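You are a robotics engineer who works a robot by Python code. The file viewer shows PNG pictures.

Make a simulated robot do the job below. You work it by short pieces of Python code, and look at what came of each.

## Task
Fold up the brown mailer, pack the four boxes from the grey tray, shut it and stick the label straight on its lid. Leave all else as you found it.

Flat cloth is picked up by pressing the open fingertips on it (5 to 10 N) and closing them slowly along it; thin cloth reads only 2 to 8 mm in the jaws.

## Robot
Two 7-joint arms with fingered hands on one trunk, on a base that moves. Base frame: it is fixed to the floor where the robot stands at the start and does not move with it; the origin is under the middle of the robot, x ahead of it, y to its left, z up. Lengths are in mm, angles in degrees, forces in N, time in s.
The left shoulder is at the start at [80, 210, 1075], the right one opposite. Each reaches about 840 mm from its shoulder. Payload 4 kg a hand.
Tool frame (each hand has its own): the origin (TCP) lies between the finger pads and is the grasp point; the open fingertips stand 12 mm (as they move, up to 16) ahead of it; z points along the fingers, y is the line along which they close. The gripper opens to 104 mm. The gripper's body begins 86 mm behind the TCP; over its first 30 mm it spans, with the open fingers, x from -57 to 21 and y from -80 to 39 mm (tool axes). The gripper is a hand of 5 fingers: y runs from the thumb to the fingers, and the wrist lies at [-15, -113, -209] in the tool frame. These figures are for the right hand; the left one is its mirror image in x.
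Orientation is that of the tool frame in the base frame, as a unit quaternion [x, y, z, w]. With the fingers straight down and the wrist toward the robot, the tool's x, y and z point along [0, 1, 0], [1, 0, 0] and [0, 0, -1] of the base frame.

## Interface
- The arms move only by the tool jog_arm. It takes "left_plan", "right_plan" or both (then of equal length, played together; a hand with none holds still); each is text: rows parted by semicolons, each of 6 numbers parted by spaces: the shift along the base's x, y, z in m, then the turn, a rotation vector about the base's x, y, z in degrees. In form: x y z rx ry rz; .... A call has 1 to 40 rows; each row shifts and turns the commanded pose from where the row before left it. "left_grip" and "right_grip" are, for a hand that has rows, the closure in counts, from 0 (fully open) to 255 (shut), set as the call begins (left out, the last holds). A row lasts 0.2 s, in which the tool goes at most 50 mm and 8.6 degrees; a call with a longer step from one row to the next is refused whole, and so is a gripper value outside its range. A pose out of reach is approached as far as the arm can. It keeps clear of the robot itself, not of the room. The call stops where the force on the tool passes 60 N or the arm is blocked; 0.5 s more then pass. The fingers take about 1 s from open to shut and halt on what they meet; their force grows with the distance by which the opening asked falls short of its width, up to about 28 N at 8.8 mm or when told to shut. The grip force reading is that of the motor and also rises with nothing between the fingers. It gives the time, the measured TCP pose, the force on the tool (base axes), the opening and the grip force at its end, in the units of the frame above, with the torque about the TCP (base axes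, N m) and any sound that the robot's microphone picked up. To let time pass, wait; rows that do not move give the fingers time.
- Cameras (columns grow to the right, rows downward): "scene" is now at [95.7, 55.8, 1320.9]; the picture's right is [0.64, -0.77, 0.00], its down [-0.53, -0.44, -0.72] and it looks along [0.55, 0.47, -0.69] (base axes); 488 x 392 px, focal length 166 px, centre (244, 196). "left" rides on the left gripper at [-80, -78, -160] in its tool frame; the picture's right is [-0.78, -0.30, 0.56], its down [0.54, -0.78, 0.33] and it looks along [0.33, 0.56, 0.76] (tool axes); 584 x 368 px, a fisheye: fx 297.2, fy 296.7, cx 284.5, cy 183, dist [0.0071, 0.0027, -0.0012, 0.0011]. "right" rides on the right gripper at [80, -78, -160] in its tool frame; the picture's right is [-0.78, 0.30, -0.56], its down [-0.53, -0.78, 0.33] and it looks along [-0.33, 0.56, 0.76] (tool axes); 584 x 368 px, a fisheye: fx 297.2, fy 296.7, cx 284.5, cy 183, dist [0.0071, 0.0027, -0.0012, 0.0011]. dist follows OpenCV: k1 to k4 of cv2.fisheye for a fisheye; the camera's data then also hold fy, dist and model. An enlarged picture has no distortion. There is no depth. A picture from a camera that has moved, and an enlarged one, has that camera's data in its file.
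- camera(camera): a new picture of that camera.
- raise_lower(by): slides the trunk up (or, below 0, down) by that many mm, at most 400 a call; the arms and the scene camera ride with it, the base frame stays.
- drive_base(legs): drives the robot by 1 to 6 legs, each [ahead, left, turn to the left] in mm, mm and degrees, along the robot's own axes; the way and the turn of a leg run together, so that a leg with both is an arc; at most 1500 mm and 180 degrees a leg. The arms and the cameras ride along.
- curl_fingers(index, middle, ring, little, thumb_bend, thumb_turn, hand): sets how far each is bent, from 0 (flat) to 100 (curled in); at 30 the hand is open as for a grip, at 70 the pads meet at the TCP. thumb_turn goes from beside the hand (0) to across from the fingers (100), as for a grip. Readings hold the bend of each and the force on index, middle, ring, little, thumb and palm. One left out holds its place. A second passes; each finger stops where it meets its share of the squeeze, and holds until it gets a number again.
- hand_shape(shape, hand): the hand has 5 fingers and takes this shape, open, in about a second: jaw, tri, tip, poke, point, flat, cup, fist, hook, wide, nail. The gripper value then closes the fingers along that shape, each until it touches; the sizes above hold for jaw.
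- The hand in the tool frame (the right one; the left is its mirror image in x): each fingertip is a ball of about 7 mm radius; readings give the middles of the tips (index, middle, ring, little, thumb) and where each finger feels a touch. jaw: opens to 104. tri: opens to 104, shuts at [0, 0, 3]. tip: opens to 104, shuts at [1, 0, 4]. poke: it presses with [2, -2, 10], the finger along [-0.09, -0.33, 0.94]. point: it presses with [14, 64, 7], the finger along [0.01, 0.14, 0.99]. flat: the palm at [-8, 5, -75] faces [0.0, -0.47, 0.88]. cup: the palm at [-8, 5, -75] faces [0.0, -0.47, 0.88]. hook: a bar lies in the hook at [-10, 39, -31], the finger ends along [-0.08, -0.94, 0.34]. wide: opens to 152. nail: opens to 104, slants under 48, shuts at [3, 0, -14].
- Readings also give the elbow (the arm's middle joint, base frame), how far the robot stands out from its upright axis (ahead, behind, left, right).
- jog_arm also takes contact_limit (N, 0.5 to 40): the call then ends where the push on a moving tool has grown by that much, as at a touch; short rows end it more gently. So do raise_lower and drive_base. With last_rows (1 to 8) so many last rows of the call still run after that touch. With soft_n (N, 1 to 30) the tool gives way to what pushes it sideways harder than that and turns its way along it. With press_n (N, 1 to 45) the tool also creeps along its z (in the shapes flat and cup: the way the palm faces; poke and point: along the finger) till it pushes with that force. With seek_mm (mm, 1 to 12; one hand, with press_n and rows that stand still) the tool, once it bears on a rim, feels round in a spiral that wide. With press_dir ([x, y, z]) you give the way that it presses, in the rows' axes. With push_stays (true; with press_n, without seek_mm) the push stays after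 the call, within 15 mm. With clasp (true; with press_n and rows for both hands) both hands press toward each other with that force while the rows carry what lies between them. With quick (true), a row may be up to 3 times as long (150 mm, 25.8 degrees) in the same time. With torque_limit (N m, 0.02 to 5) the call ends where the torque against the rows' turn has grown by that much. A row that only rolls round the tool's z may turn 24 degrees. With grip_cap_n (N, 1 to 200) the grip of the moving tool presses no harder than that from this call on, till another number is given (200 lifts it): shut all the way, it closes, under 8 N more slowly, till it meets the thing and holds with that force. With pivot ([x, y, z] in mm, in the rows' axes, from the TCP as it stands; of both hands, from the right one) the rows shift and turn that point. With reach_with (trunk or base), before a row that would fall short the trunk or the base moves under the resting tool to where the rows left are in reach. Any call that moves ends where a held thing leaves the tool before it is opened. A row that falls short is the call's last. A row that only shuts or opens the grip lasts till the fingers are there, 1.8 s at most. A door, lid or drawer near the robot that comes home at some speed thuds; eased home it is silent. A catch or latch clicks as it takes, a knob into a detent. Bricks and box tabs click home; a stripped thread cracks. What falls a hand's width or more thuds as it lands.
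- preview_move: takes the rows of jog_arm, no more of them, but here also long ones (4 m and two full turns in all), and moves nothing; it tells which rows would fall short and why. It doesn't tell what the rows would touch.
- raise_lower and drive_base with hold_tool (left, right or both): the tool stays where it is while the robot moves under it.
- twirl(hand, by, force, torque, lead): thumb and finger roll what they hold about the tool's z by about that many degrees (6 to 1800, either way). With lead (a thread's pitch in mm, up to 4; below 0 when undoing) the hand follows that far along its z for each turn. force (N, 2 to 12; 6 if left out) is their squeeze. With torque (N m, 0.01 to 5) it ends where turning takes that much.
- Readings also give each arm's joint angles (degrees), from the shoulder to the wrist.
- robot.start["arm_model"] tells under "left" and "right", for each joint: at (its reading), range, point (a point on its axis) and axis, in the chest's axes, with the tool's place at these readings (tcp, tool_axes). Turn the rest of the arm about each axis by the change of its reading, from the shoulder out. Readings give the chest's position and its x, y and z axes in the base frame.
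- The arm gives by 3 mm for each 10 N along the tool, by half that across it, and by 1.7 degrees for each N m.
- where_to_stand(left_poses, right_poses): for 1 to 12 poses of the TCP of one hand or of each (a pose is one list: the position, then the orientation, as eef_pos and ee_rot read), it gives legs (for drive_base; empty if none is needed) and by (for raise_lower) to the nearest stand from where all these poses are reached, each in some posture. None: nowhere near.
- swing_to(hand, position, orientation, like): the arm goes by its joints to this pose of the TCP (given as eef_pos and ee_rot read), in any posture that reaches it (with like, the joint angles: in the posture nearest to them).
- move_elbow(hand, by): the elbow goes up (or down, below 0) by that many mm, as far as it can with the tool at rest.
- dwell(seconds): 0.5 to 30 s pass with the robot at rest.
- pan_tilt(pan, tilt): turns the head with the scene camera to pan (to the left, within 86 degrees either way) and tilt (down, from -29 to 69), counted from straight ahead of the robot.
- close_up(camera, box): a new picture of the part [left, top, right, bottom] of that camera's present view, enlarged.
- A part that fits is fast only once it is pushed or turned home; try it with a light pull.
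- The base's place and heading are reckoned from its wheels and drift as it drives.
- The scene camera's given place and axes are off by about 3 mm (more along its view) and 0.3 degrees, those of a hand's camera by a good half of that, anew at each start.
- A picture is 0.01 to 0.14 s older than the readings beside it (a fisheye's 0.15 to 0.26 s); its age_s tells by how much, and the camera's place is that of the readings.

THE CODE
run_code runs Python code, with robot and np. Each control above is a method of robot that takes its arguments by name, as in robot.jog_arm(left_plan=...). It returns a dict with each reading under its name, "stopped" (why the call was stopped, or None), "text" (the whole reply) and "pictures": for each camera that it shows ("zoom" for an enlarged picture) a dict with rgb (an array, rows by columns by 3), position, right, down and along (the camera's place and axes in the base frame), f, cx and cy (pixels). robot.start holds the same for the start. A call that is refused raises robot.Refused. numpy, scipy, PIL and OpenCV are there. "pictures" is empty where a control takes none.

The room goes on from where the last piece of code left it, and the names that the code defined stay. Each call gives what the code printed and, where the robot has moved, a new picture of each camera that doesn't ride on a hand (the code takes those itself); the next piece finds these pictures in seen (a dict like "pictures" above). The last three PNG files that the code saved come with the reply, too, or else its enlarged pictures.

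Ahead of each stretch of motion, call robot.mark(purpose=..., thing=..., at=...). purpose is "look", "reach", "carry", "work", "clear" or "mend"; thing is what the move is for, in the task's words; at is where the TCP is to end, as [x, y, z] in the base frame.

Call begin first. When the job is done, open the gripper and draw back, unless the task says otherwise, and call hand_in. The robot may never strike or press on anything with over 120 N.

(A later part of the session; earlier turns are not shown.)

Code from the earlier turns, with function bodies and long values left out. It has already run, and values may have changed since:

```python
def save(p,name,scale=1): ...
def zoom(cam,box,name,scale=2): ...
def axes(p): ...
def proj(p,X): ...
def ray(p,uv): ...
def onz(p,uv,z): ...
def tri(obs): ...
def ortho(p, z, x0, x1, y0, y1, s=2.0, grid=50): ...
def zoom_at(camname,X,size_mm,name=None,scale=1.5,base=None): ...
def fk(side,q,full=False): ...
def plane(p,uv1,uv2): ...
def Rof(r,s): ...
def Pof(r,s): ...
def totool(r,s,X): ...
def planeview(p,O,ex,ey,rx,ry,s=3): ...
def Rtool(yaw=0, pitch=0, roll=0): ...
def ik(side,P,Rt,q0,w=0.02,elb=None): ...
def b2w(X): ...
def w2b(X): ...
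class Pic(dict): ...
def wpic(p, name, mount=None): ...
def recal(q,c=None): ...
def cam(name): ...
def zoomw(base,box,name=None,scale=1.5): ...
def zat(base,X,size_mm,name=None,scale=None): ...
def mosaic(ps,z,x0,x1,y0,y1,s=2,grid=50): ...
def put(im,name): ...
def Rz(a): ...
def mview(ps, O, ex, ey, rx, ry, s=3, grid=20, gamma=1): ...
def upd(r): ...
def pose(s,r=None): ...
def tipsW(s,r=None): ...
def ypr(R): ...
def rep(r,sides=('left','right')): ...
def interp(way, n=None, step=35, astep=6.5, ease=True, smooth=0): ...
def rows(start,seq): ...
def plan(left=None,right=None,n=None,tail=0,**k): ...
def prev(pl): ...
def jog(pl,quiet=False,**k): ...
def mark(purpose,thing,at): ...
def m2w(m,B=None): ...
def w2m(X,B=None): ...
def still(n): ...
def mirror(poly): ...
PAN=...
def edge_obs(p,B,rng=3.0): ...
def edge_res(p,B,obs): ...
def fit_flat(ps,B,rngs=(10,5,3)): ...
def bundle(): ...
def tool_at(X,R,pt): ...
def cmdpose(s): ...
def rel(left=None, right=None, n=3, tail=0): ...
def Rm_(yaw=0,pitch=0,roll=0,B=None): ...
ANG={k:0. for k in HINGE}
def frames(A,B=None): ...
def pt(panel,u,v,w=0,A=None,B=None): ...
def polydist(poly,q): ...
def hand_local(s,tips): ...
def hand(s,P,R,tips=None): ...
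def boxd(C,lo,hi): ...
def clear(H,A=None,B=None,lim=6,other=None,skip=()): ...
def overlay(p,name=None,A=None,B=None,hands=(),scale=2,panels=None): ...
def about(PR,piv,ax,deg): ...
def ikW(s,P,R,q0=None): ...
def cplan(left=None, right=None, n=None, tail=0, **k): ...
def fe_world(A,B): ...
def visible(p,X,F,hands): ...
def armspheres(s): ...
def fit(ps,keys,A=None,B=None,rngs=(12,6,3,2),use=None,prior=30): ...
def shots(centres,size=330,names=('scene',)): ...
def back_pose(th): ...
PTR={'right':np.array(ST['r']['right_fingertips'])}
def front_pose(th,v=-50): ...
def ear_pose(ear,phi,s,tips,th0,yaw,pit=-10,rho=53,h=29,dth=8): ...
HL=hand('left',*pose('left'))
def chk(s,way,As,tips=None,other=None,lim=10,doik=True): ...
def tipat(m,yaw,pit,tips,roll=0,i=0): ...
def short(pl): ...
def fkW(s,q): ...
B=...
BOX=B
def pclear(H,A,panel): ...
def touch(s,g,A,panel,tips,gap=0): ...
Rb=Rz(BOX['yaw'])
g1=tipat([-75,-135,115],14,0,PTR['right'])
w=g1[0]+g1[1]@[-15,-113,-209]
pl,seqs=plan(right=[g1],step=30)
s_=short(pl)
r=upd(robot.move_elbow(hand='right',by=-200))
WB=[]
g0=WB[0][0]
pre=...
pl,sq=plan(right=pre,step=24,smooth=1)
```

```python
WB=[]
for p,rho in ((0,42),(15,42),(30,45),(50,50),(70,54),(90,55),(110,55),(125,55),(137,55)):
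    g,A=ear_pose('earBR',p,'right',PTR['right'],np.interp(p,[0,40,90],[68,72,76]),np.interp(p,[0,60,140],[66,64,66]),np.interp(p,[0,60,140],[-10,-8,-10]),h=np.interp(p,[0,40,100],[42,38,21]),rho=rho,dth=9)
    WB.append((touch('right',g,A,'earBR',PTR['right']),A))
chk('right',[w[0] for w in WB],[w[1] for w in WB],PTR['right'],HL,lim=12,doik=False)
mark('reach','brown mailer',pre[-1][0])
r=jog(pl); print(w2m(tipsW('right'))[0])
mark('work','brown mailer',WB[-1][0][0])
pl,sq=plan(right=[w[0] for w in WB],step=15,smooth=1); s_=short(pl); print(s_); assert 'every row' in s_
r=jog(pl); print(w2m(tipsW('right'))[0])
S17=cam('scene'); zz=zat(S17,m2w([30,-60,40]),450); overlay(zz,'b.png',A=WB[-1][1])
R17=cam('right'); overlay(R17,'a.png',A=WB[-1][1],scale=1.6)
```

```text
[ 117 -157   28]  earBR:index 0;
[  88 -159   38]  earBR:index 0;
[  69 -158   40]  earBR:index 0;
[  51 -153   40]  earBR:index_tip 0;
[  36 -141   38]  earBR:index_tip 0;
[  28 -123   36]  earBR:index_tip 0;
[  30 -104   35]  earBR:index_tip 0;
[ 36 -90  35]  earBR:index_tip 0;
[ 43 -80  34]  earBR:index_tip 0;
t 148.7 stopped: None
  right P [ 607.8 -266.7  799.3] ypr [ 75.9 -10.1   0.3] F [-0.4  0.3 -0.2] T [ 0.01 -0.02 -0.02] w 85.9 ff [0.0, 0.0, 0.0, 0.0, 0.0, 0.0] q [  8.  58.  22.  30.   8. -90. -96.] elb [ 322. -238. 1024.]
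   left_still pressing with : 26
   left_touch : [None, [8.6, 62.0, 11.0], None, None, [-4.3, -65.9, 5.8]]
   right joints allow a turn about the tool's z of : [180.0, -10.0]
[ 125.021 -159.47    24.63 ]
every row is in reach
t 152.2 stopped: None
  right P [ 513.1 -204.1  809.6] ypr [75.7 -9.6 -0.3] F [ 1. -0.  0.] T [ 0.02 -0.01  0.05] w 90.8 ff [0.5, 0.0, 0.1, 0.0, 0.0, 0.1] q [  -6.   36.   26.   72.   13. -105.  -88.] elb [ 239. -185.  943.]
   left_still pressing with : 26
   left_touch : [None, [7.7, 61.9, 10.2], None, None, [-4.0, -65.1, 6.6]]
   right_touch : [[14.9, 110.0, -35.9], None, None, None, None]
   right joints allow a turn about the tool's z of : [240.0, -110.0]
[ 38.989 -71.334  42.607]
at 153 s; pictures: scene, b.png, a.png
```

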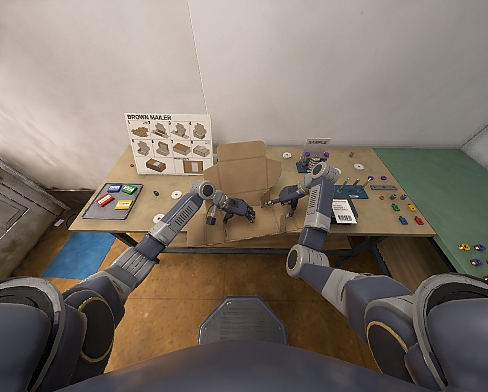

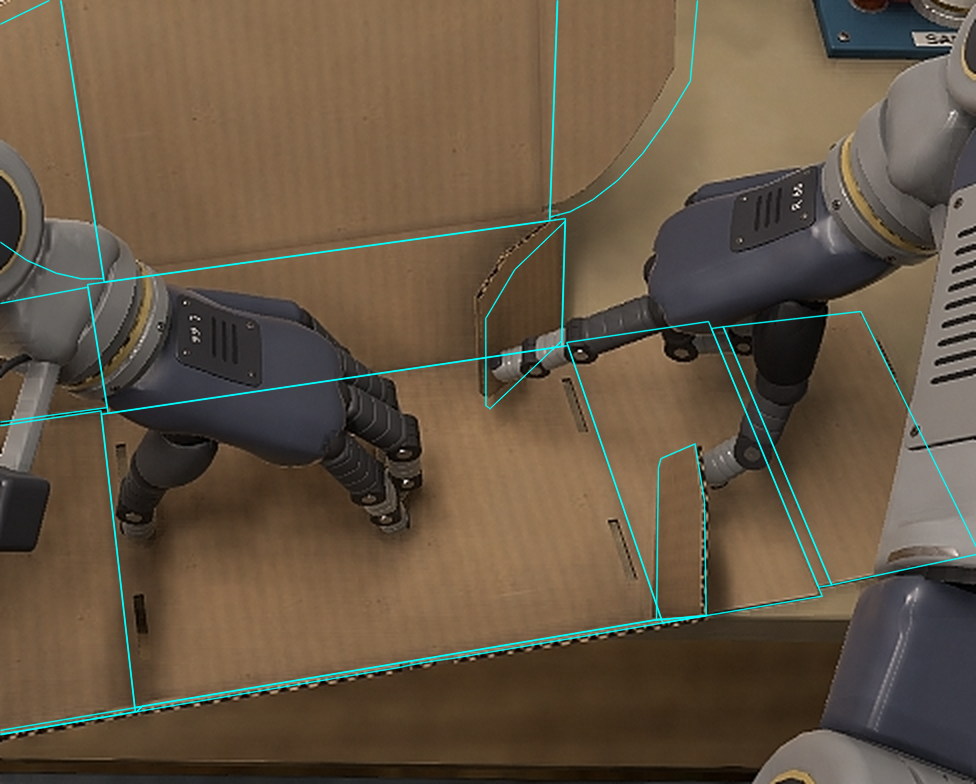

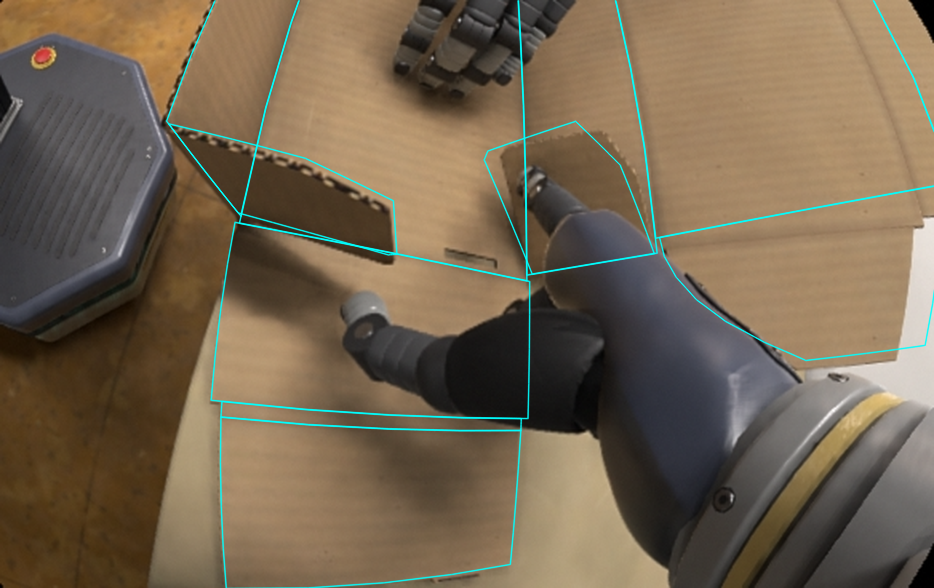

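```python
ANG.update(earBR=77)
PTR['left']=PTR['right']*[-1,1,1]
Pl,Rl0=pose('left')
wr=[tipat([30,-105,40],66,-10,PTR['right']),tipat([22,-150,62],68,-10,PTR['right']),tipat([5,-150,135],75,-6,PTR['right']),(m2w([-3,-110,125]),Rm_(88,0)),(m2w([-3,-28,105]),Rm_(90,0))]
gl=tipat([-150,215,75],-92,-6,PTR['left'])
wl=[(Pl+[0,0,50],Rl0),(m2w([-10,130,110]),Rm_(-92,0)),(m2w([-70,265,105]),Rm_(-92,-3)),gl]
pl,seqs=cplan(left=wl,right=wr,smooth=1,step=30); s_=short(pl); print(s_)
for (P,R),(P2,R2_) in zip(seqs['left'],seqs['right']):
    HR=hand('right',P2,R2_,PTR['right']); print(np.round(w2m(P)),clear(hand('left',P,R),lim=12,other=HR),'| R',np.round(w2m(P2)),clear(HR,lim=12))
```

```text
every row is in reach
[-1. 50.  2.] base:thumb_tip -8; outL:thumb 1; table:thumb_tip -8; | R [   9. -183.   28.] earBR:index -3;
[ 0. 49. 15.] base:thumb_tip 4; outL:thumb_tip 8; table:thumb_tip 6; | R [   3. -192.   30.] earBR:index -2;
[ 1. 48. 36.]  | R [  -1. -208.   34.] earBR:index -4;
[ 1. 48. 59.]  | R [  -4. -235.   44.] earBR:index_tip -0;
[ 1. 58. 79.]  | R [  -5. -247.   59.] 
[-2. 84. 97.]  | R [  -6. -248.   89.] 
[ -7. 115. 108.]  | R [  -9. -249.  117.] 
[-13. 141. 110.]  | R [ -10. -245.  121.] 
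[-21. 168. 110.]  | R [ -10. -228.  123.] 
[-31. 196. 109.]  | R [  -8. -200.  124.] 
[-43. 223. 108.]  | R [  -6. -167.  125.] 
[-57. 248. 107.]  | R [  -4. -135.  125.] 
[-72. 267. 105.]  | R [  -3. -107.  125.] 
[-89. 284.  97.]  | R [ -3. -82. 122.] 
[-108.  298.   83.]  | R [ -3. -59. 116.] 
[-123.  307.   71.]  | R [ -3. -42. 110.] 
[-132.  312.   63.]  | R [ -3. -31. 106.] 
[-135.  313.   60.]  | R [ -3. -28. 105.]
at 155 s; pictures: scene
```

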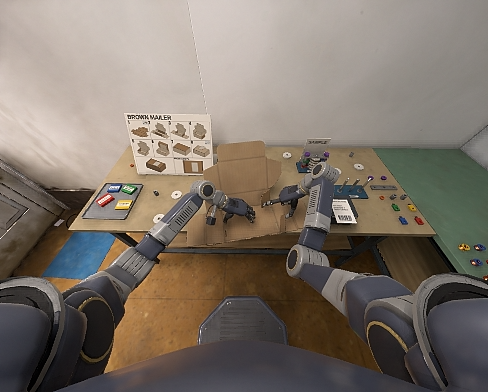

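```python
mark('reach','brown mailer',gl[0])
r=jog(pl)
r=upd(robot.curl_fingers(index=0,middle=100,ring=100,little=100,thumb_bend=75,thumb_turn=60,hand='left'))
r=upd(robot.hand_shape(shape='tip',hand='right')); rep(r)
print(r['left_fingertips'],r['right_fingertips'],r['right_bend'])
ps=shots([(0,170,20),(0,-150,20),(130,0,150),(-76,0,40)],380)
A,B=fit(ps+shots([(-60,140,40),(70,140,40)],300,['left','right']),['x','y','yaw','front','back','earFR','earBR','earFL','earBL'],rngs=(12,6,3,2))
S18=cam('scene'); zz=zat(S18,m2w([0,30,40]),700); overlay(zz,'b.png',A=A,B=B)
L18=cam('left'); overlay(L18,'a.png',A=A,B=B,scale=1.6)
```

```text
t 159.3 stopped: None
  left P [283.4 254.  842.1] ypr [-81.9  -6.3   0.5] F [ 0.4  0.4 -0.3] T [ 0.    0.01 -0.01] w 94.9 ff [0.0, 0.1, 0.0, 0.0, 0.1, 0.1] q [ 107.   44. -100.  118.   74.  -92.  -68.] elb [ -1. 408. 983.]
  right P [474.1 -57.4 883.3] ypr [103.1   2.5  -0.8] F [ 0.7 -0.1 -0.6] T [0.02 0.01 0.01] w 85.4 ff [0.0, 0.1, 0.0, 0.1, 0.0, 0.0] q [ 22.  46. -44.  76.  71. -97. -70.] elb [ 265. -297.  974.]
   left joints allow a turn about the tool's z of : [200.0, 0.0]
   right joints allow a turn about the tool's z of : [150.0, -120.0]
t 161.5 stopped: None
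  left P [283.4 254.2 842.1] ypr [-81.9  -6.2   0.4] F [-0.2 -0.2 -0.9] T [ 0.   -0.01 -0.01] w 79.0 ff [0.1, 0.0, 0.0, 0.0, 0.0, 0.0] q [ 107.   44. -100.  118.   74.  -92.  -68.] elb [ -1. 408. 983.]
  right P [473.6 -57.1 883.2] ypr [103.1   2.5  -0.8] F [-0.4 -0.1  0.5] T [-0.   -0.01  0.03] w 91.3 ff [0.0, 0.0, 0.0, 0.1, 0.1, 0.1] q [ 22.  45. -44.  76.  71. -97. -70.] elb [ 265. -297.  974.]
[[-11.7, 87.2, -15.1], [9.8, -19.6, -38.5], [22.9, -23.6, -35.6], [33.7, -13.9, -21.1], [-46.0, -0.4, -7.5]] [[-0.6, 58.8, 2.3], [-8.6, -3.9, -48.3], [-25.1, -6.5, -56.7], [-36.0, -7.0, -61.6], [2.6, -58.0, 1.6]] [30.0, 93.0, 95.0, 96.0, 35.0, 96.0]
fit: c [471.3 -32.8 782. ] yaw 9.59 {'front': 65.0, 'back': 59.1, 'earFR': 77.6, 'earBR': 76.3, 'earFL': -1.1, 'earBL': 4.0} med 0.54 {'front': 92, 'tuck': 23, 'dustL': 34, 'earFL': 66, 'earBL': 64, 'outL': 18, 'inL': 64, 'base': 138, 'dustR': 8, 'earFR': 57, 'earBR': 54, 'outR': 37, 'inR': 19}
at 163 s; pictures: scene, b.png, a.png
```

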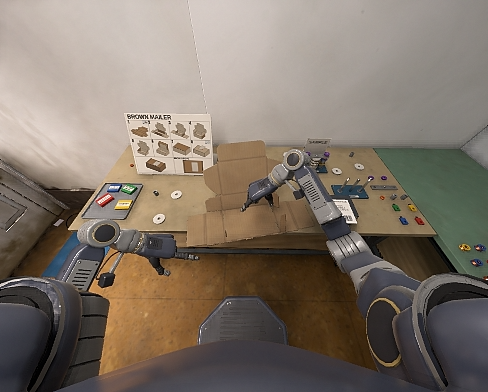

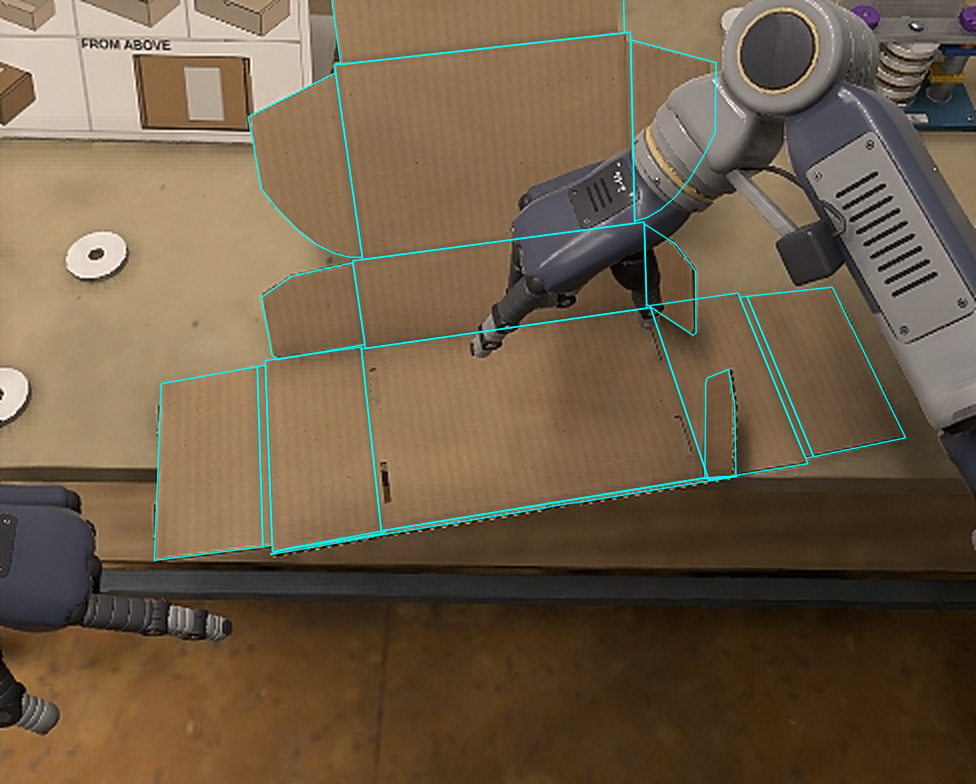

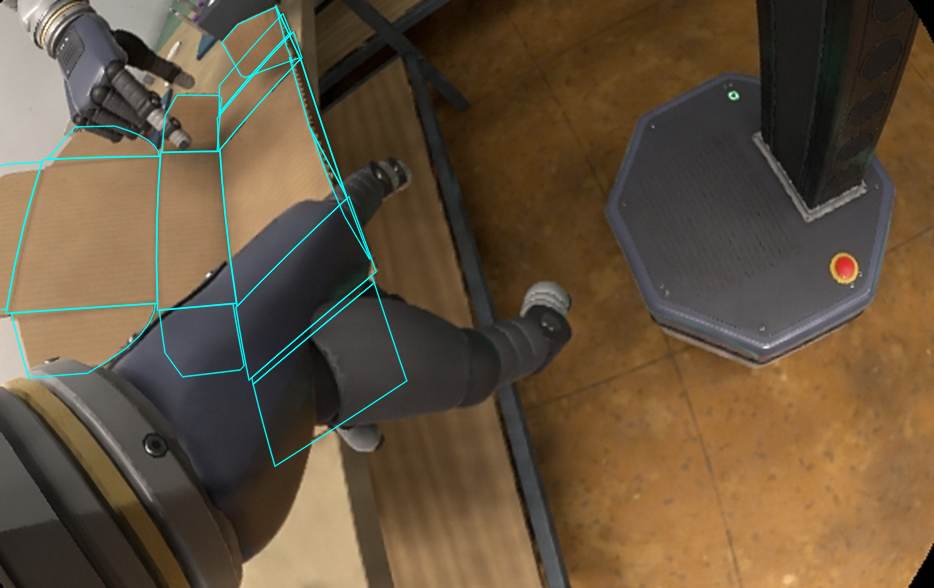

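```python
BOX=B; ANG.update(front=65,back=59,earFR=77,earBR=76.5,earBL=2,lid=1); Rb=Rz(BOX['yaw'])
gE,_=ear_pose('earFL',-13,'left',PTR['left'],65,-92,-8,h=30)
gr=(m2w([0,-28,12]),Rm_(90,0.3))
pl,seqs=plan(left=[gE],right=[gr],step=22); s_=short(pl); print(s_)
for (P,R),(P2,R2_) in zip(seqs['left'],seqs['right']):
    HR=hand('right',P2,R2_); print(np.round(w2m(P)),clear(hand('left',P,R,PTR['left']),lim=12,other=HR),'| R',np.round(w2m(P2)),clear(HR,lim=12))
mark('reach','brown mailer',gr[0])
r=jog(pl)
r=jog({'right_plan':still(4)},press_n=16,press_dir=[0,0,-1],push_stays=True); print(w2m(tipsW('right'))[[0,4]])
print(r['left_fingertips'],r['right_fingertips']); print(w2m(tipsW('left'))[0])
```

```text
every row is in reach
[-134.  311.   57.]  | R [ -2. -25.  96.] 
[-127.  302.   48.]  | R [ -1. -25.  80.] 
[-119.  293.   38.]  | R [ -1. -26.  65.] 
[-111.  284.   29.]  | R [ -1. -26.  49.] 
[-102.  275.   19.] earFL:index 9; | R [ -0. -27.  33.] 
[-95. 267.  10.] earFL:index 3; | R [ -0. -28.  18.] base:thumb_tip 8; table:thumb_tip 9;
[-92. 263.   7.] earFL:index 0; | R [  0. -28.  12.] base:thumb_tip 2; table:thumb_tip 4;
t 167.9 stopped: None
  left P [338.2 211.3 790.5] ypr [-82.4  -8.1  -0.2] F [-0.7 -1.  -0.2] T [-0.02 -0.02  0.01] w 82.6 ff [0.3, 0.0, 0.1, 0.0, 0.0, 0.1] q [ 89.  38. -99. 106.  64. -84. -64.] elb [ 63. 398. 958.]
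  right P [472.4 -62.9 796.1] ypr [99.8  0.6  0. ] F [-0.2 -0.2 -1.2] T [0.01 0.   0.01] w 90.6 ff [0.1, 0.1, 0.0, 0.0, 0.0, 0.0] q [ 23.  38. -47.  70.  64. -89. -77.] elb [ 236. -289.  948.]
   left joints allow a turn about the tool's z of : [170.0, -150.0]
   right joints allow a turn about the tool's z of : [170.0, -110.0]
t 169.2 stopped: None
  right P [473.7 -62.3 788.9] ypr [99.8 -0.1 -0.1] F [-2.9  1.7 17.1] T [-0.53 -0.05  0.02] w 88.5 ff [4.2, 0.1, 0.0, 0.0, 12.8, 0.1] q [ 22.  38. -47.  69.  63. -88. -77.] elb [ 235. -284.  950.]
   left_mean force : [-0.01, -0.05, -0.23]
   right_mean force : [-1.38, 0.26, 11.06]
   right_still pressing with : 16
   right_touch : [[2.0, 60.9, 7.0], None, None, None, [2.1, -66.1, 7.3]]
   right joints allow a turn about the tool's z of : [180.0, -110.0]
[[ -3.927  30.306   5.848]
 [ -3.854 -89.693   6.749]]
[[-12.3, 96.3, -25.1], [9.5, -7.4, -57.3], [25.1, -9.6, -63.4], [35.6, -10.2, -67.7], [-44.2, 5.3, -11.9]] [[1.2, 59.8, 0.9], [-8.6, -3.9, -48.3], [-25.1, -6.5, -56.7], [-36.0, -7.0, -61.6], [1.5, -60.2, 0.3]]
[-106.539  164.233   20.066]
at 169 s; pictures: scene
```

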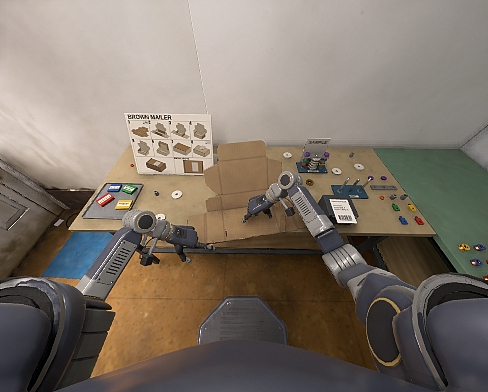

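```python
PTR['left']=np.array(r['left_fingertips']); HR=hand('right',*pose('right'))
WF=[]
for p in (8,25,45,65,85,105,122,138):
    g,A=ear_pose('earFL',p,'left',PTR['left'],np.interp(p,[0,40,90,140],[70,77,79,77]),np.interp(p,[0,60,140],[-88,-84,-86]),-10,h=np.interp(p,[0,35,70,105],[34,40,34,20]),rho=np.interp(p,[0,60],[51,54]),dth=6)
    WF.append((touch('left',g,A,'earFL',PTR['left']),A))
chk('left',[w[0] for w in WF],[w[1] for w in WF],PTR['left'],HR,lim=14)
WB=[]
for p in (0,15,30,50,70,90,110,125,138):
    g,A=ear_pose('earBL',p,'left',PTR['left'],np.interp(p,[0,30,90,140],[60,70,74,71]),np.interp(p,[0,60,140],[-92,-88,-86]),-10,h=np.interp(p,[0,35,70,105],[42,44,34,20]),rho=np.interp(p,[0,60],[49,54]),dth=0 if p==0 else 6); A['earFL']=77; A['front']=75
    WB.append((touch('left',g,A,'earBL',PTR['left']),A))
print(); chk('left',[w[0] for w in WB],[w[1] for w in WB],PTR['left'],HR,lim=14)
g0=WB[0][0]
link=[tipat([-32,112,36],-86,-10,PTR['left']),tipat([-24,158,38],-86,-10,PTR['left']),tipat([30,198,40],-88,-10,PTR['left']),tipat([100,208,38],-90,-10,PTR['left']),(g0[0]+Rb@[14,28,0],g0[1]),(g0[0]+Rb@[9,2,-3],g0[1])]
pl,sq=plan(left=[w[0] for w in WF]+link+[w[0] for w in WB],step=30,smooth=1); print(len(sq['left']),short(pl))
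print(); chk('left',link,[{**ANG,'earFL':77,'front':75}]*9,PTR['left'],HR,lim=14,doik=False)
```

```text
[-87 167  33] [  80   58 -106  107   76  -68  -50] e0 earFL:index 0;
[-68 165  39] [  77   58 -102  104   77  -69  -50] e0 earFL:index_tip 0;
[-50 158  42] [ 74  57 -99 102  76 -70 -48] e0 earFL:index_tip 0;
[-37 145  41] [ 70  55 -96 100  74 -71 -46] e0 earFL:index_tip 0;
[-29 128  37] [ 66  53 -94  97  72 -72 -45] e0 earFL:index_tip 0;
[-28 109  31] [ 62  51 -92  96  70 -72 -44] e0 earFL:index_tip 0;
[-33  93  32] [ 60  50 -92  97  68 -72 -42] e0 earFL:index_tip 0;
[-42  80  31] [ 58  49 -92  98  66 -72 -40] e0 earFL:index_tip 0;

[111 164  28] [ 40  60 -72  52  83 -78 -77] e0 earBL:index 0;
[ 85 165  41] [ 46  61 -77  63  84 -77 -71] e0 earBL:index_tip 0;
[ 69 163  46] [ 50  60 -80  69  84 -77 -66] e0 earBL:index_tip 0;
[ 52 155  47] [ 53  59 -82  76  82 -76 -62] e0 earBL:index_tip 0;
[ 39 141  45] [ 54  58 -84  80  80 -75 -57] e0 earBL:index_tip 0;
[ 31 123  39] [ 53  56 -84  82  77 -74 -54] e0 earBL:index_tip 0;
[ 32 104  36] [ 50  55 -83  81  75 -73 -51] e0 earBL:index_tip 0;
[38 90 36] [ 47  55 -82  80  75 -72 -50] e0 earBL:index_tip 0;
[45 80 34] [ 44  55 -81  78  74 -72 -49] e0 dustL:palm 7; earBL:index_tip 0;
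27 every row is in reach

[-32 112  36]  earFL:index -7;
[-24 158  38]  
[ 30 198  40]  
[100 208  38]  earBL:index_tip 14;
[125 192  28]  
[120 166  25]  earBL:index 11;
at 171 s; pictures: scene
```

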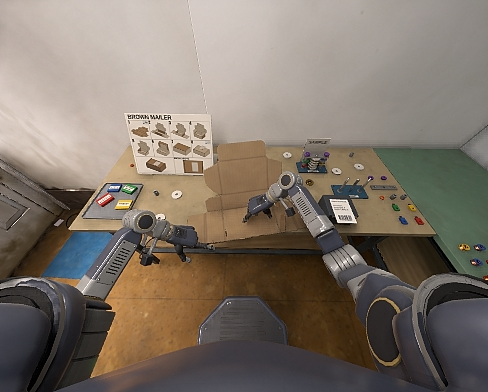

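```python
mark('work','brown mailer',WF[-1][0][0])
pl,sq=plan(left=[w[0] for w in WF],step=15,smooth=1)
r=jog(pl); print(w2m(tipsW('left'))[0])
S19=cam('scene'); zz=zat(S19,m2w([0,80,40]),450); overlay(zz,'a.png',A=WF[-1][1])
mark('reach','brown mailer',link[-1][0])
pl,sq=plan(left=link[:4],step=24,smooth=1)
r=jog(pl); print(w2m(tipsW('left'))[0],r['left_fingertips'][0])
ps=shots([(0,170,20),(0,-150,20),(130,0,150),(-76,0,40)],380)
A,B=fit(ps+shots([(-50,120,40),(90,140,40)],300,['left']),['x','y','yaw','front','back','earFL','earBL'],A={**ANG,'earFL':77,'front':72},rngs=(12,6,3,2))
S19=cam('scene'); zz=zat(S19,m2w([0,30,40]),600); overlay(zz,'b.png',A=A,B=B)
```

```text
t 174.5 stopped: None
  left P [403.6 137.8 804.9] ypr [-76.2  -9.6   0.3] F [ 0.5  1.1 -1.2] T [-0.   -0.01  0.08] w 78.7 ff [0.9, 0.0, 0.0, 0.0, 0.1, 0.0] q [ 59.  40. -85.  99.  59. -80. -44.] elb [159. 383. 962.]
   left_touch : [[-18.7, 100.4, -20.1], None, None, None, None]
   right_still pressing with : 16
   right_touch : [[3.0, 58.7, 7.9], None, None, None, [3.2, -63.4, 6.8]]
   left joints allow a turn about the tool's z of : [160.0, -180.0]
[-43.607  82.22   28.949]
t 178.3 stopped: None
  left P [531.3 288.4 809.7] ypr [-80.8 -10.3  -0.2] F [ 0.1 -0.3  1. ] T [0.01 0.03 0.  ] w 82.0 ff [0.1, 0.0, 0.1, 0.0, 0.0, 0.0] q [ 47.  59. -70.  58.  79. -82. -77.] elb [ 236.  411. 1032.]
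   right_still pressing with : 16
   right_touch : [[3.6, 58.5, 9.8], None, None, None, [1.9, -62.5, 6.9]]
   left joints allow a turn about the tool's z of : [80.0, -180.0]
[ 99.793 207.553  34.25 ] [-12.2, 96.5, -24.1]
fit: c [471.6 -33.  782. ] yaw 9.49 {'front': 69.5, 'back': 58.2, 'earFL': 70.9, 'earBL': -0.0} med 0.36 {'front': 62, 'tuck': 23, 'dustL': 37, 'earFL': 39, 'earBL': 84, 'outL': 48, 'inL': 35, 'base': 92, 'dustR': 11, 'earFR': 30, 'earBR': 19, 'outR': 18, 'inR': 3}
at 179 s; pictures: scene, a.png, b.png
```

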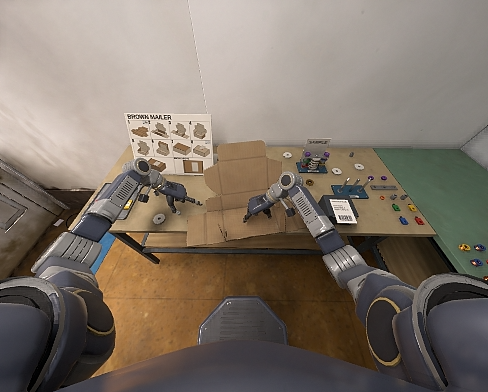

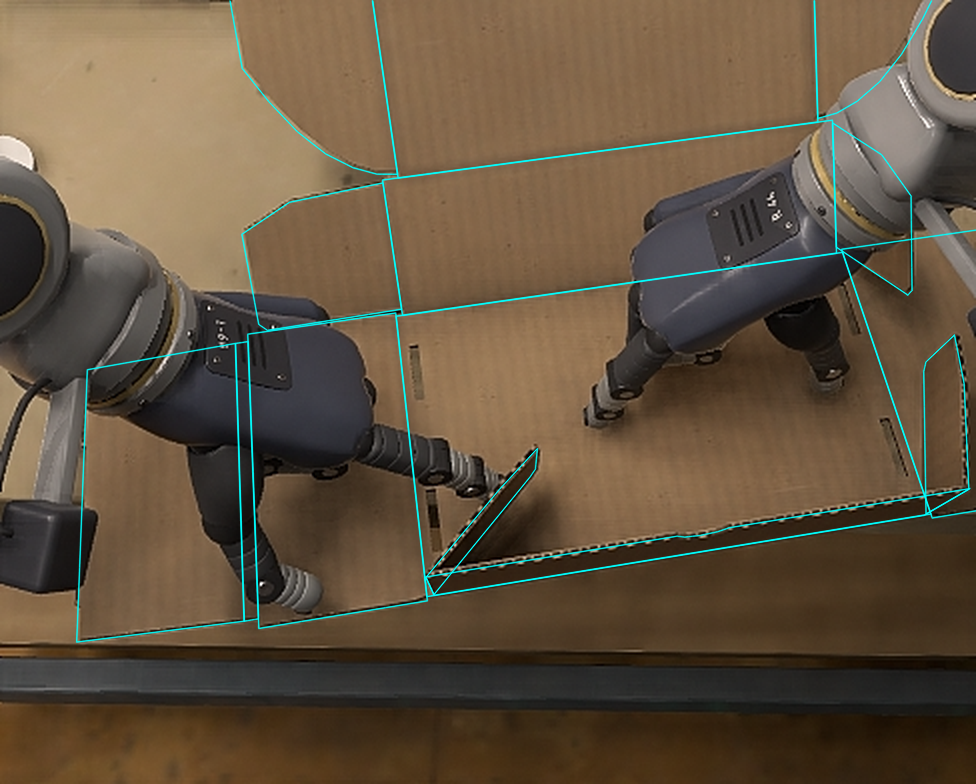

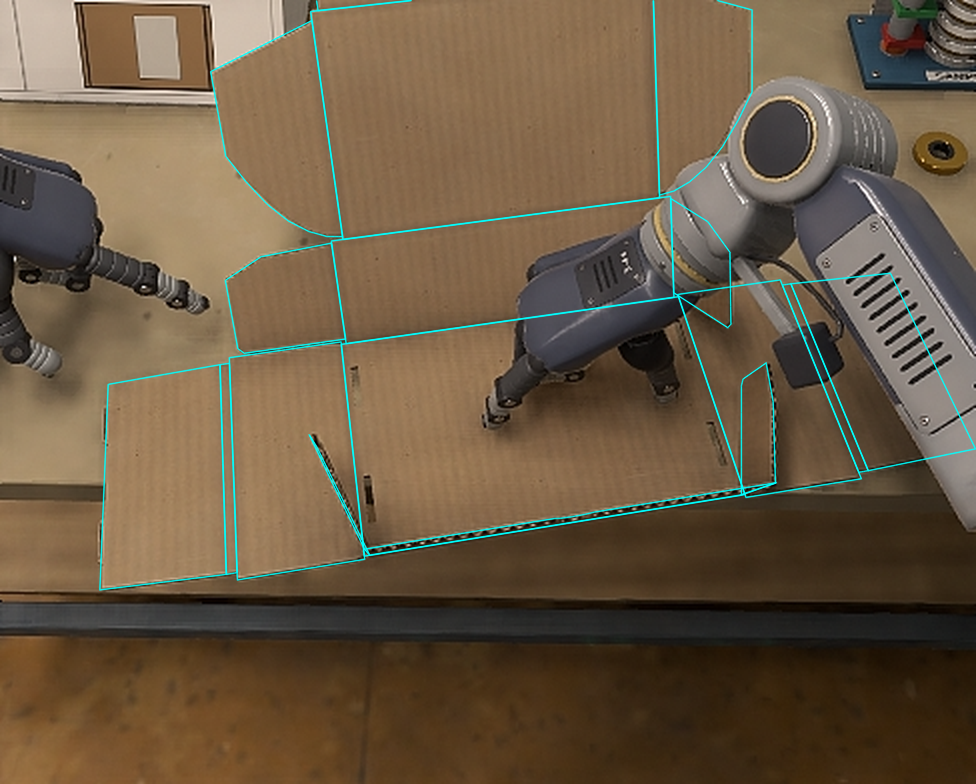

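```python
BOX=B; ANG.update(front=69.5,back=58,earFL=71,earBL=0); Rb=Rz(BOX['yaw'])
WB=[]
for p in (0,15,30,50,70,90,110,127,143):
    g,A=ear_pose('earBL',p,'left',PTR['left'],np.interp(p,[0,30,90,140],[59,69,72,68]),np.interp(p,[0,60,140],[-92,-86,-79]),-10,h=np.interp(p,[0,35,70,105],[42,44,34,20]),rho=np.interp(p,[0,60],[49,54]),dth=0 if p==0 else 6)
    WB.append((touch('left',g,A,'earBL',PTR['left']),A))
chk('left',[w[0] for w in WB],[w[1] for w in WB],PTR['left'],HR,lim=14,doik=False)
g0=WB[0][0]
way=[(g0[0]+Rb@[14,28,0],g0[1]),(g0[0]+Rb@[9,2,-3],g0[1])]+[w[0] for w in WB]
pl,sq=plan(left=way,step=15,smooth=1); s_=short(pl); print(s_); assert 'every row' in s_
mark('work','brown mailer',WB[-1][0][0])
r=jog(pl); print(w2m(tipsW('left'))[0])
S20=cam('scene'); zz=zat(S20,m2w([20,80,40]),450); overlay(zz,'a.png',A=WB[-1][1])
```

```text
[112 164  27]  earBL:index 0;
[ 86 165  41]  earBL:index_tip 0;
[ 70 163  46]  earBL:index_tip 0;
[ 53 155  47]  earBL:index_tip 0;
[ 40 141  46]  earBL:index_tip 0;
[ 33 123  41]  earBL:index_tip 0;
[ 34 104  38]  earBL:index_tip 0;
[41 89 37]  earBL:index_tip 0;
[50 76 35]  earBL:index_tip 0;
every row is in reach
t 185.6 stopped: None
  left P [485.5 147.8 810.6] ypr [-69.3  -9.7   0. ] F [-1.2  0.7  0.8] T [-0.    0.01 -0.04] w 78.7 ff [0.9, 0.0, 0.0, 0.0, 0.0, 0.0] q [ 46.  48. -76.  83.  64. -75. -42.] elb [218. 383. 993.]
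   left_touch : [[-5.0, 100.2, -18.1], None, None, None, None]
   right_still pressing with : 16
   right_touch : [[2.8, 57.3, 8.8], None, None, None, [1.9, -63.0, 8.1]]
   left joints allow a turn about the tool's z of : [130.0, -130.0]
[53.65  82.864 31.587]
at 186 s; pictures: scene, a.png
```

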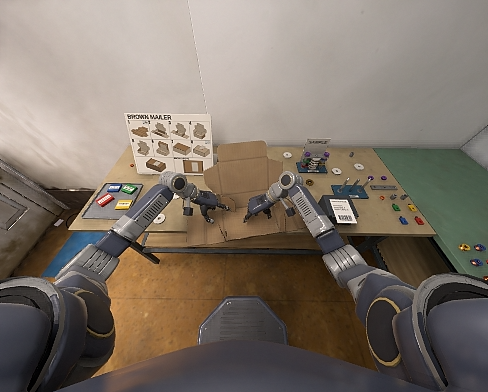

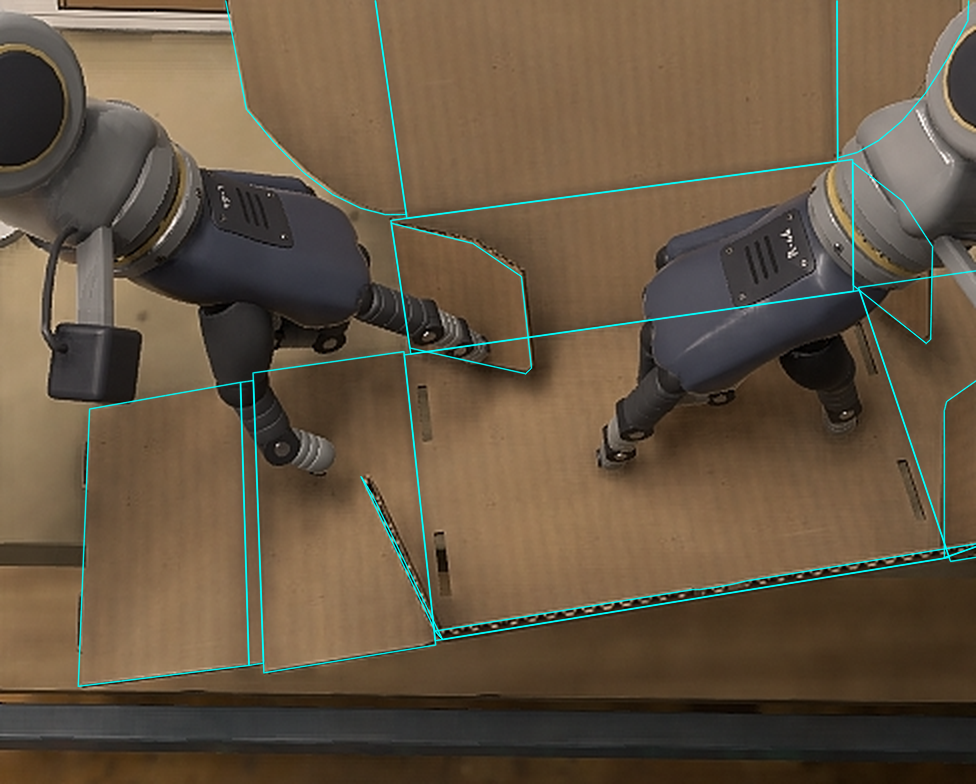

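```python
ANG.update(earBL=78,back=59)
TIP={'right':np.array([[-0.6,58.8,2.3],[-8.6,-3.9,-48.3],[-25.1,-6.5,-56.7],[-36.0,-7.0,-61.6],[2.6,-58.0,1.6]])}; TIP['left']=TIP['right']*[-1,1,1]
def minclear(H,A,skip=()): return min((pclear(H,A,k),k) for k in PAN if k not in skip)
res=[]
for yaw in (55,65,75,85):
    for pit in (4,10,16):
        for u in (0,5,10):
            g=tipat([u,148,7.3],yaw,pit,TIP['right']); res.append((minclear(hand('right',*g,TIP['right']),ANG,('outL',)),yaw,pit,u))
for x in sorted(res,reverse=True)[:8]: print(x)
def flap_pose(al,side,tips,yaw,pit,u=-45,rho=55):
    S='L' if side=='left' else 'R'; sv=1 if S=='L' else -1
    A={**ANG,'sp'+S:al/2,'in'+S:al/2}
    g=tool_at(pt('in'+S,u,sv*(199.3+rho),-8.2,A),Rm_(yaw,pit),tips[0])
    return g,A
WP=[]
for al in (0,20,40,60,80,100,120,142):
    g,A=flap_pose(al,'left',PTR['left'],np.interp(al,[0,140],[-72,-78]),np.interp(al,[0,40,90,140],[31,26,12,-4]),u=np.interp(al,[0,40,100],[-46,-44,-25]))
    WP.append((touch('left',g,A,'inL',PTR['left']),A))
gh=tipat([5,148,7.3],65,10,TIP['right']); HRh=hand('right',*gh,TIP['right'])
chk('left',[w[0] for w in WP],[w[1] for w in WP],PTR['left'],HRh,lim=16)
for w in WP[-2:]: print(clear(HRh,w[1],lim=10))
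print(ikW('right',*gh))
```

```text
((np.float64(-8.14926129813209), 'base'), 85, 4, 10)
((np.float64(-8.14926129813209), 'base'), 85, 4, 5)
((np.float64(-8.14926129813209), 'base'), 85, 4, 0)
((np.float64(-8.14926129813209), 'base'), 75, 4, 10)
((np.float64(-8.14926129813209), 'base'), 75, 4, 5)
((np.float64(-8.14926129813209), 'base'), 75, 4, 0)
((np.float64(-8.14926129813209), 'base'), 65, 4, 10)
((np.float64(-8.14926129813209), 'base'), 65, 4, 5)
[-46 254 -10] [  76   12  -32   61   70 -100 -115] e0 inL:index 0;
[-45 254  11] [  70   11  -24   68   65 -103 -110] e0 inL:index_tip 0;
[-44 246  30] [  69   10  -24   75   64 -105 -105] e0 inL:index_tip 0;
[-38 233  46] [  68   10  -28   83   61 -104  -97] e0 inL:index_tip 0;
[-31 215  56] [  69   11  -35   90   59 -103  -89] e0 inL:index_tip 0;
[-25 196  60] [  71   14  -45   94   57 -100  -81] e0 inL:index_tip 0;
[-25 176  56] [ 75  18 -60  98  55 -97 -71] e0 inL:index_tip 0;
[-25 157  45] [ 78  33 -82 100  62 -84 -56] e0 earFL:index_tip 11; inL:index_tip 0; other:index_tip 14;
base:thumb -10; earFL:index 5; outL:index_tip -0; table:thumb_tip -6;
base:thumb -10; earFL:index 5; outL:index_tip -0; inL:index -3; table:thumb_tip -6;
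(array([ 18.986,  21.719, -52.496,  83.612,  49.915, -62.277, -47.257]), np.float64(4.889855783314162e-13), np.float64(1.661057849051688e-14), array([ 168.246, -257.017,  912.113]))
at 186 s; pictures: none, as the robot has not moved
```

```python
res=[]
for yaw in (45,55,65,75):
    for pit in (-4,):
        for u in (5,10,15):
          for v in (143,148):
            g=tipat([u,v,7.3],yaw,pit,TIP['right']); res.append((round(minclear(hand('right',*g,TIP['right']),ANG,('outL','base'))[0],1),yaw,pit,u,v,clear(hand('right',*g,TIP['right']),ANG,lim=10,skip=('outL',))))
for x in sorted(res,reverse=True)[:12]: print(x)
```

```text
(np.float64(10.6), 55, -4, 10, 148, 'base:thumb_tip 8; table:index_tip 2;')
(np.float64(10.3), 55, -4, 10, 143, 'base:thumb_tip 8; table:index_tip 2;')
(np.float64(9.4), 65, -4, 5, 148, 'base:thumb_tip 8; earFL:index 9; table:index_tip 2;')
(np.float64(9.2), 65, -4, 10, 143, 'base:thumb_tip 8; earBL:index 9; table:index_tip 2;')
(np.float64(8.8), 75, -4, 5, 143, 'base:thumb_tip 8; earFL:index 9; table:index_tip 2;')
(np.float64(8.6), 65, -4, 5, 143, 'base:thumb_tip 8; earFL:index 9; table:index_tip 2;')
(np.float64(8.3), 75, -4, 5, 148, 'base:thumb_tip 8; earBL:middle 8; table:index_tip 2;')
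(np.float64(8.2), 65, -4, 10, 148, 'base:thumb_tip 8; earBL:middle 8; table:index_tip 2;')
(np.float64(8.1), 75, -4, 10, 143, 'base:thumb_tip 8; earBL:index 8; table:index_tip 2;')
(np.float64(8.0), 55, -4, 5, 143, 'base:thumb_tip 8; front:thumb_tip 8; earFL:index 8; table:index_tip 2;')
(np.float64(7.5), 55, -4, 15, 148, 'base:thumb_tip 8; earBL:middle 8; table:index_tip 2;')
(np.float64(6.7), 55, -4, 5, 148, 'base:thumb_tip 8; front:thumb_tip 8; earFL:palm 7; table:index_tip 2;')
at 186 s; pictures: none, as the robot has not moved
```

```python
gh=tipat([8,147,9],60,-4,TIP['right'])
Pr,Rr0=pose('right')
wr=[(Pr+[0,0,30],Rr0),tipat([6,80,62],74,-3,TIP['right']),tipat([8,140,58],61,-4,TIP['right']),tipat([8,147,35],60,-4,TIP['right']),gh]
g0=WP[0][0]
wl=[tipat([32,116,40],-80,-10,PTR['left']),tipat([24,165,42],-80,-8,PTR['left']),tipat([-25,255,48],-76,8,PTR['left']),tipat([-55,298,22],-72,27,PTR['left']),tipat([-56,294,-14],-72,31,PTR['left']),(g0[0]+[0,0,-6],g0[1])]
pl,seqs=cplan(left=wl,right=wr,smooth=1,step=24); s_=short(pl); print(s_)
for (P,R),(P2,R2_) in zip(seqs['left'],seqs['right']):
    HR=hand('right',P2,R2_,TIP['right']); print(np.round(w2m(P+R@PTR['left'][0])),clear(hand('left',P,R,PTR['left']),lim=10,other=HR),'| R',np.round(w2m(P2+R2_@TIP['right'][0])),clear(HR,lim=9))
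```

```text
every row is in reach
[46. 74. 45.] earBL:index -6; | R [-2. 29.  2.] base:thumb_tip -7; table:thumb_tip -5;
[43. 82. 45.] earBL:index -5; | R [-2. 29.  8.] base:thumb_tip -1; table:thumb_tip 1;
[38. 94. 44.] earBL:index -6; | R [-2. 29. 17.] base:thumb_tip 9;
[ 33. 112.  41.] earBL:index -8; | R [-2. 29. 29.] 
[ 29. 133.  41.] earBL:index_tip -3; | R [-1. 30. 39.] 
[ 26. 156.  42.]  | R [ 1. 36. 47.] 
[ 21. 177.  44.]  | R [ 3. 47. 54.] 
[ 11. 198.  48.]  | R [ 4. 62. 60.] 
[ -1. 220.  49.]  | R [ 6. 76. 62.] 
[-14. 239.  49.]  | R [ 6. 88. 62.] 
[-25. 255.  48.]  | R [  6. 103.  61.] 
[-36. 270.  46.]  | R [  6. 117.  61.] 
[-48. 285.  37.]  | R [  7. 130.  60.] 
[-55. 296.  25.]  | R [  8. 139.  58.] 
[-56. 298.   5.]  | R [  8. 144.  52.] 
[-56. 295. -14.]  | R [  8. 147.  36.] 
[-54. 284. -15.]  | R [  8. 147.  24.] 
[-50. 269. -16.] inL:index 7; | R [  8. 147.  16.] outL:index_tip 9;
[-47. 258. -16.] inL:index 6; | R [  8. 147.  11.] outL:index_tip 3; table:index_tip 5;
[-46. 254. -16.] inL:index 6; | R [  8. 147.   9.] outL:index_tip 2; table:index_tip 3;
at 188 s; pictures: scene
```

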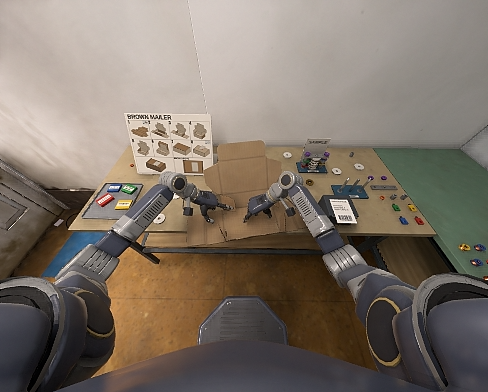

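```python
def xplan(left=None,right=None,cmd=(),n=None,tail=0,**k):
    ways={s:[cmdpose(s) if s in cmd else pose(s)]+list(w) for s,w in (('left',left),('right',right)) if w is not None}
    if n is None: n=max(len(interp(w,**k)) for w in ways.values())
    seqs={s:interp(w,n=n,**k) for s,w in ways.items()}
    for s in seqs: seqs[s]+= [seqs[s][-1]]*tail
    return {s+'_plan':rows(ways[s][0],seqs[s]) for s in ways},seqs
print(ypr(cmdpose('right')[1]),ypr(pose('right')[1]))
wr[-1]=tipat([8,147,12],60,-4,TIP['right'])
pl,seqs=xplan(left=wl,right=wr,cmd=('right',),smooth=1,step=24)
mark('reach','brown mailer',wl[-1][0])
r=jog(pl); print(w2m(tipsW('left'))[0],w2m(tipsW('right'))[[0,4]])
ps=shots([(0,170,20),(0,-150,20),(130,0,150),(-76,0,40)],380)
A,B=fit(ps+shots([(-50,120,40),(60,130,40)],300,['left','right']),['x','y','yaw','front','back','earFL','earBL'],rngs=(12,6,3,2))
S21=cam('scene'); zz=zat(S21,m2w([0,130,40]),500); overlay(zz,'b.png',A=A,B=B)
L21=cam('left'); overlay(L21,'a.png',A=A,B=B,scale=1.6)
```

```text
[99.438  0.387  0.127] [99.512  0.765 -0.241]
t 194.2 stopped: None
  left P [362.  277.4 697.4] ypr [-63.1  32.3  -0.1] F [-4.3  4.   3. ] T [-0.55 -0.47 -0.29] w 82.6 ff [7.1, 0.1, 0.1, 0.0, 0.0, 0.1] q [ 100.   23.  -77.   59.   92.  -88. -114.] elb [ 43. 316. 913.]
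  right P [434.7  60.5 801.8] ypr [69.5 -3.4 -0.1] F [ 1.  -0.5  2.8] T [ 0.08 -0.07 -0.06] w 92.9 ff [1.8, 0.0, 0.0, 0.0, 0.1, 0.0] q [  9.  30. -51.  86.  38. -73. -26.] elb [ 213. -246.  928.]
   left_touch : [[-11.3, 103.4, -25.2], None, None, None, None]
   right_touch : [[-2.6, 60.1, 7.2], None, None, None, None]
   left joints allow a turn about the tool's z of : [90.0, -180.0]
   right joints allow a turn about the tool's z of : [200.0, -130.0]
[-47.306 255.016 -12.113] [[  8.243 147.787  14.438]
 [-51.23   46.034  22.03 ]]
fit: c [462.1 -30.  782. ] yaw 6.54 {'front': 79.3, 'back': 60.1, 'earFL': 71.7, 'earBL': 90.4} med 0.81 {'front': 33, 'tuck': 17, 'dustL': 14, 'earFL': 76, 'earBL': 32, 'outL': 15, 'inL': 35, 'base': 53, 'dustR': 5, 'earBR': 9, 'outR': 9}
at 197 s; pictures: scene, b.png, a.png
```

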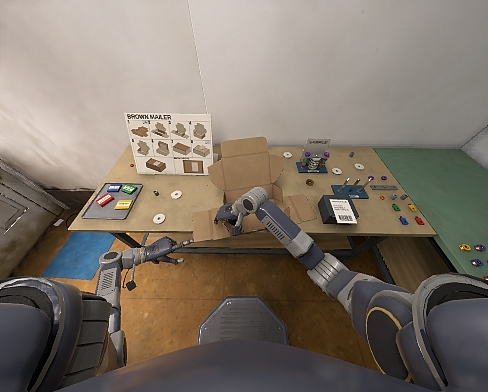

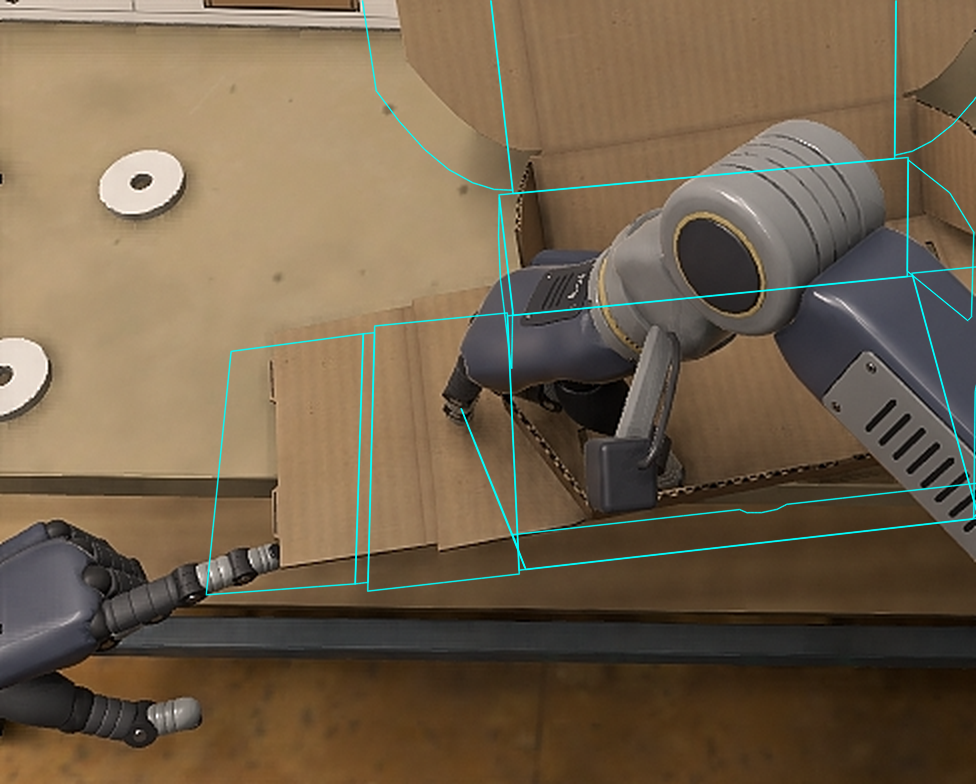

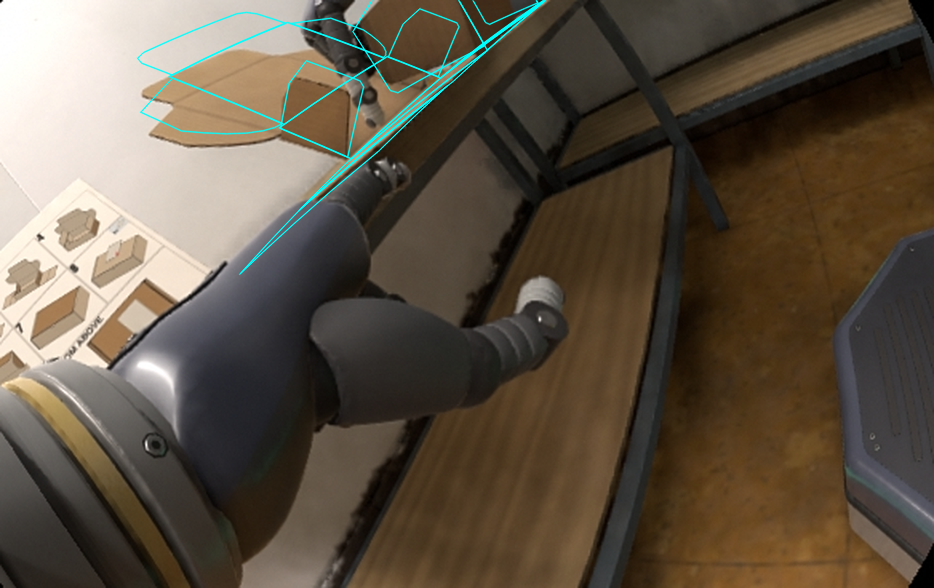

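```python
mark('mend','brown mailer',pose('left')[0]+[-15,28,0])
r=jog(rel(left=[-14,26,0],n=3)); rep(r,['right'])
S21=cam('scene'); zz=zat(S21,m2w([20,0,40]),720,'c.png')
L21=cam('left'); zl=zat(L21,m2w([-20,190,10]),300,'a.png',1.5)
put(mosaic([zat(S21,[470,120,782],380),zat(S21,[520,-180,782],380),S21],782,330,700,-400,300,1.5),'b.png')
```

```text
t 198.0 stopped: None
  left P [348.9 304.2 694.6] ypr [-62.7  30.8  -0.1] F [ 0.1 -0.2  1.1] T [ 0.    0.01 -0.01] w 82.5 ff [0.0, 0.0, 0.1, 0.0, 0.0, 0.1] q [ 101.   25.  -77.   57.   93.  -89. -116.] elb [ 40. 331. 923.]
   left joints allow a turn about the tool's z of : [80.0, -180.0]
t 198.0 stopped: None
  right P [433.8  59.7 800.8] ypr [69.6 -3.8  0.2] F [ 0.4 -0.2  0.5] T [-0.03  0.01  0.01] w 92.4 ff [0.0, 0.1, 0.0, 0.0, 0.0, 0.0] q [  9.  30. -52.  85.  38. -74. -26.] elb [ 213. -246.  928.]
   left joints allow a turn about the tool's z of : [80.0, -180.0]
at 199 s; pictures: scene, c.png, a.png, b.png
```

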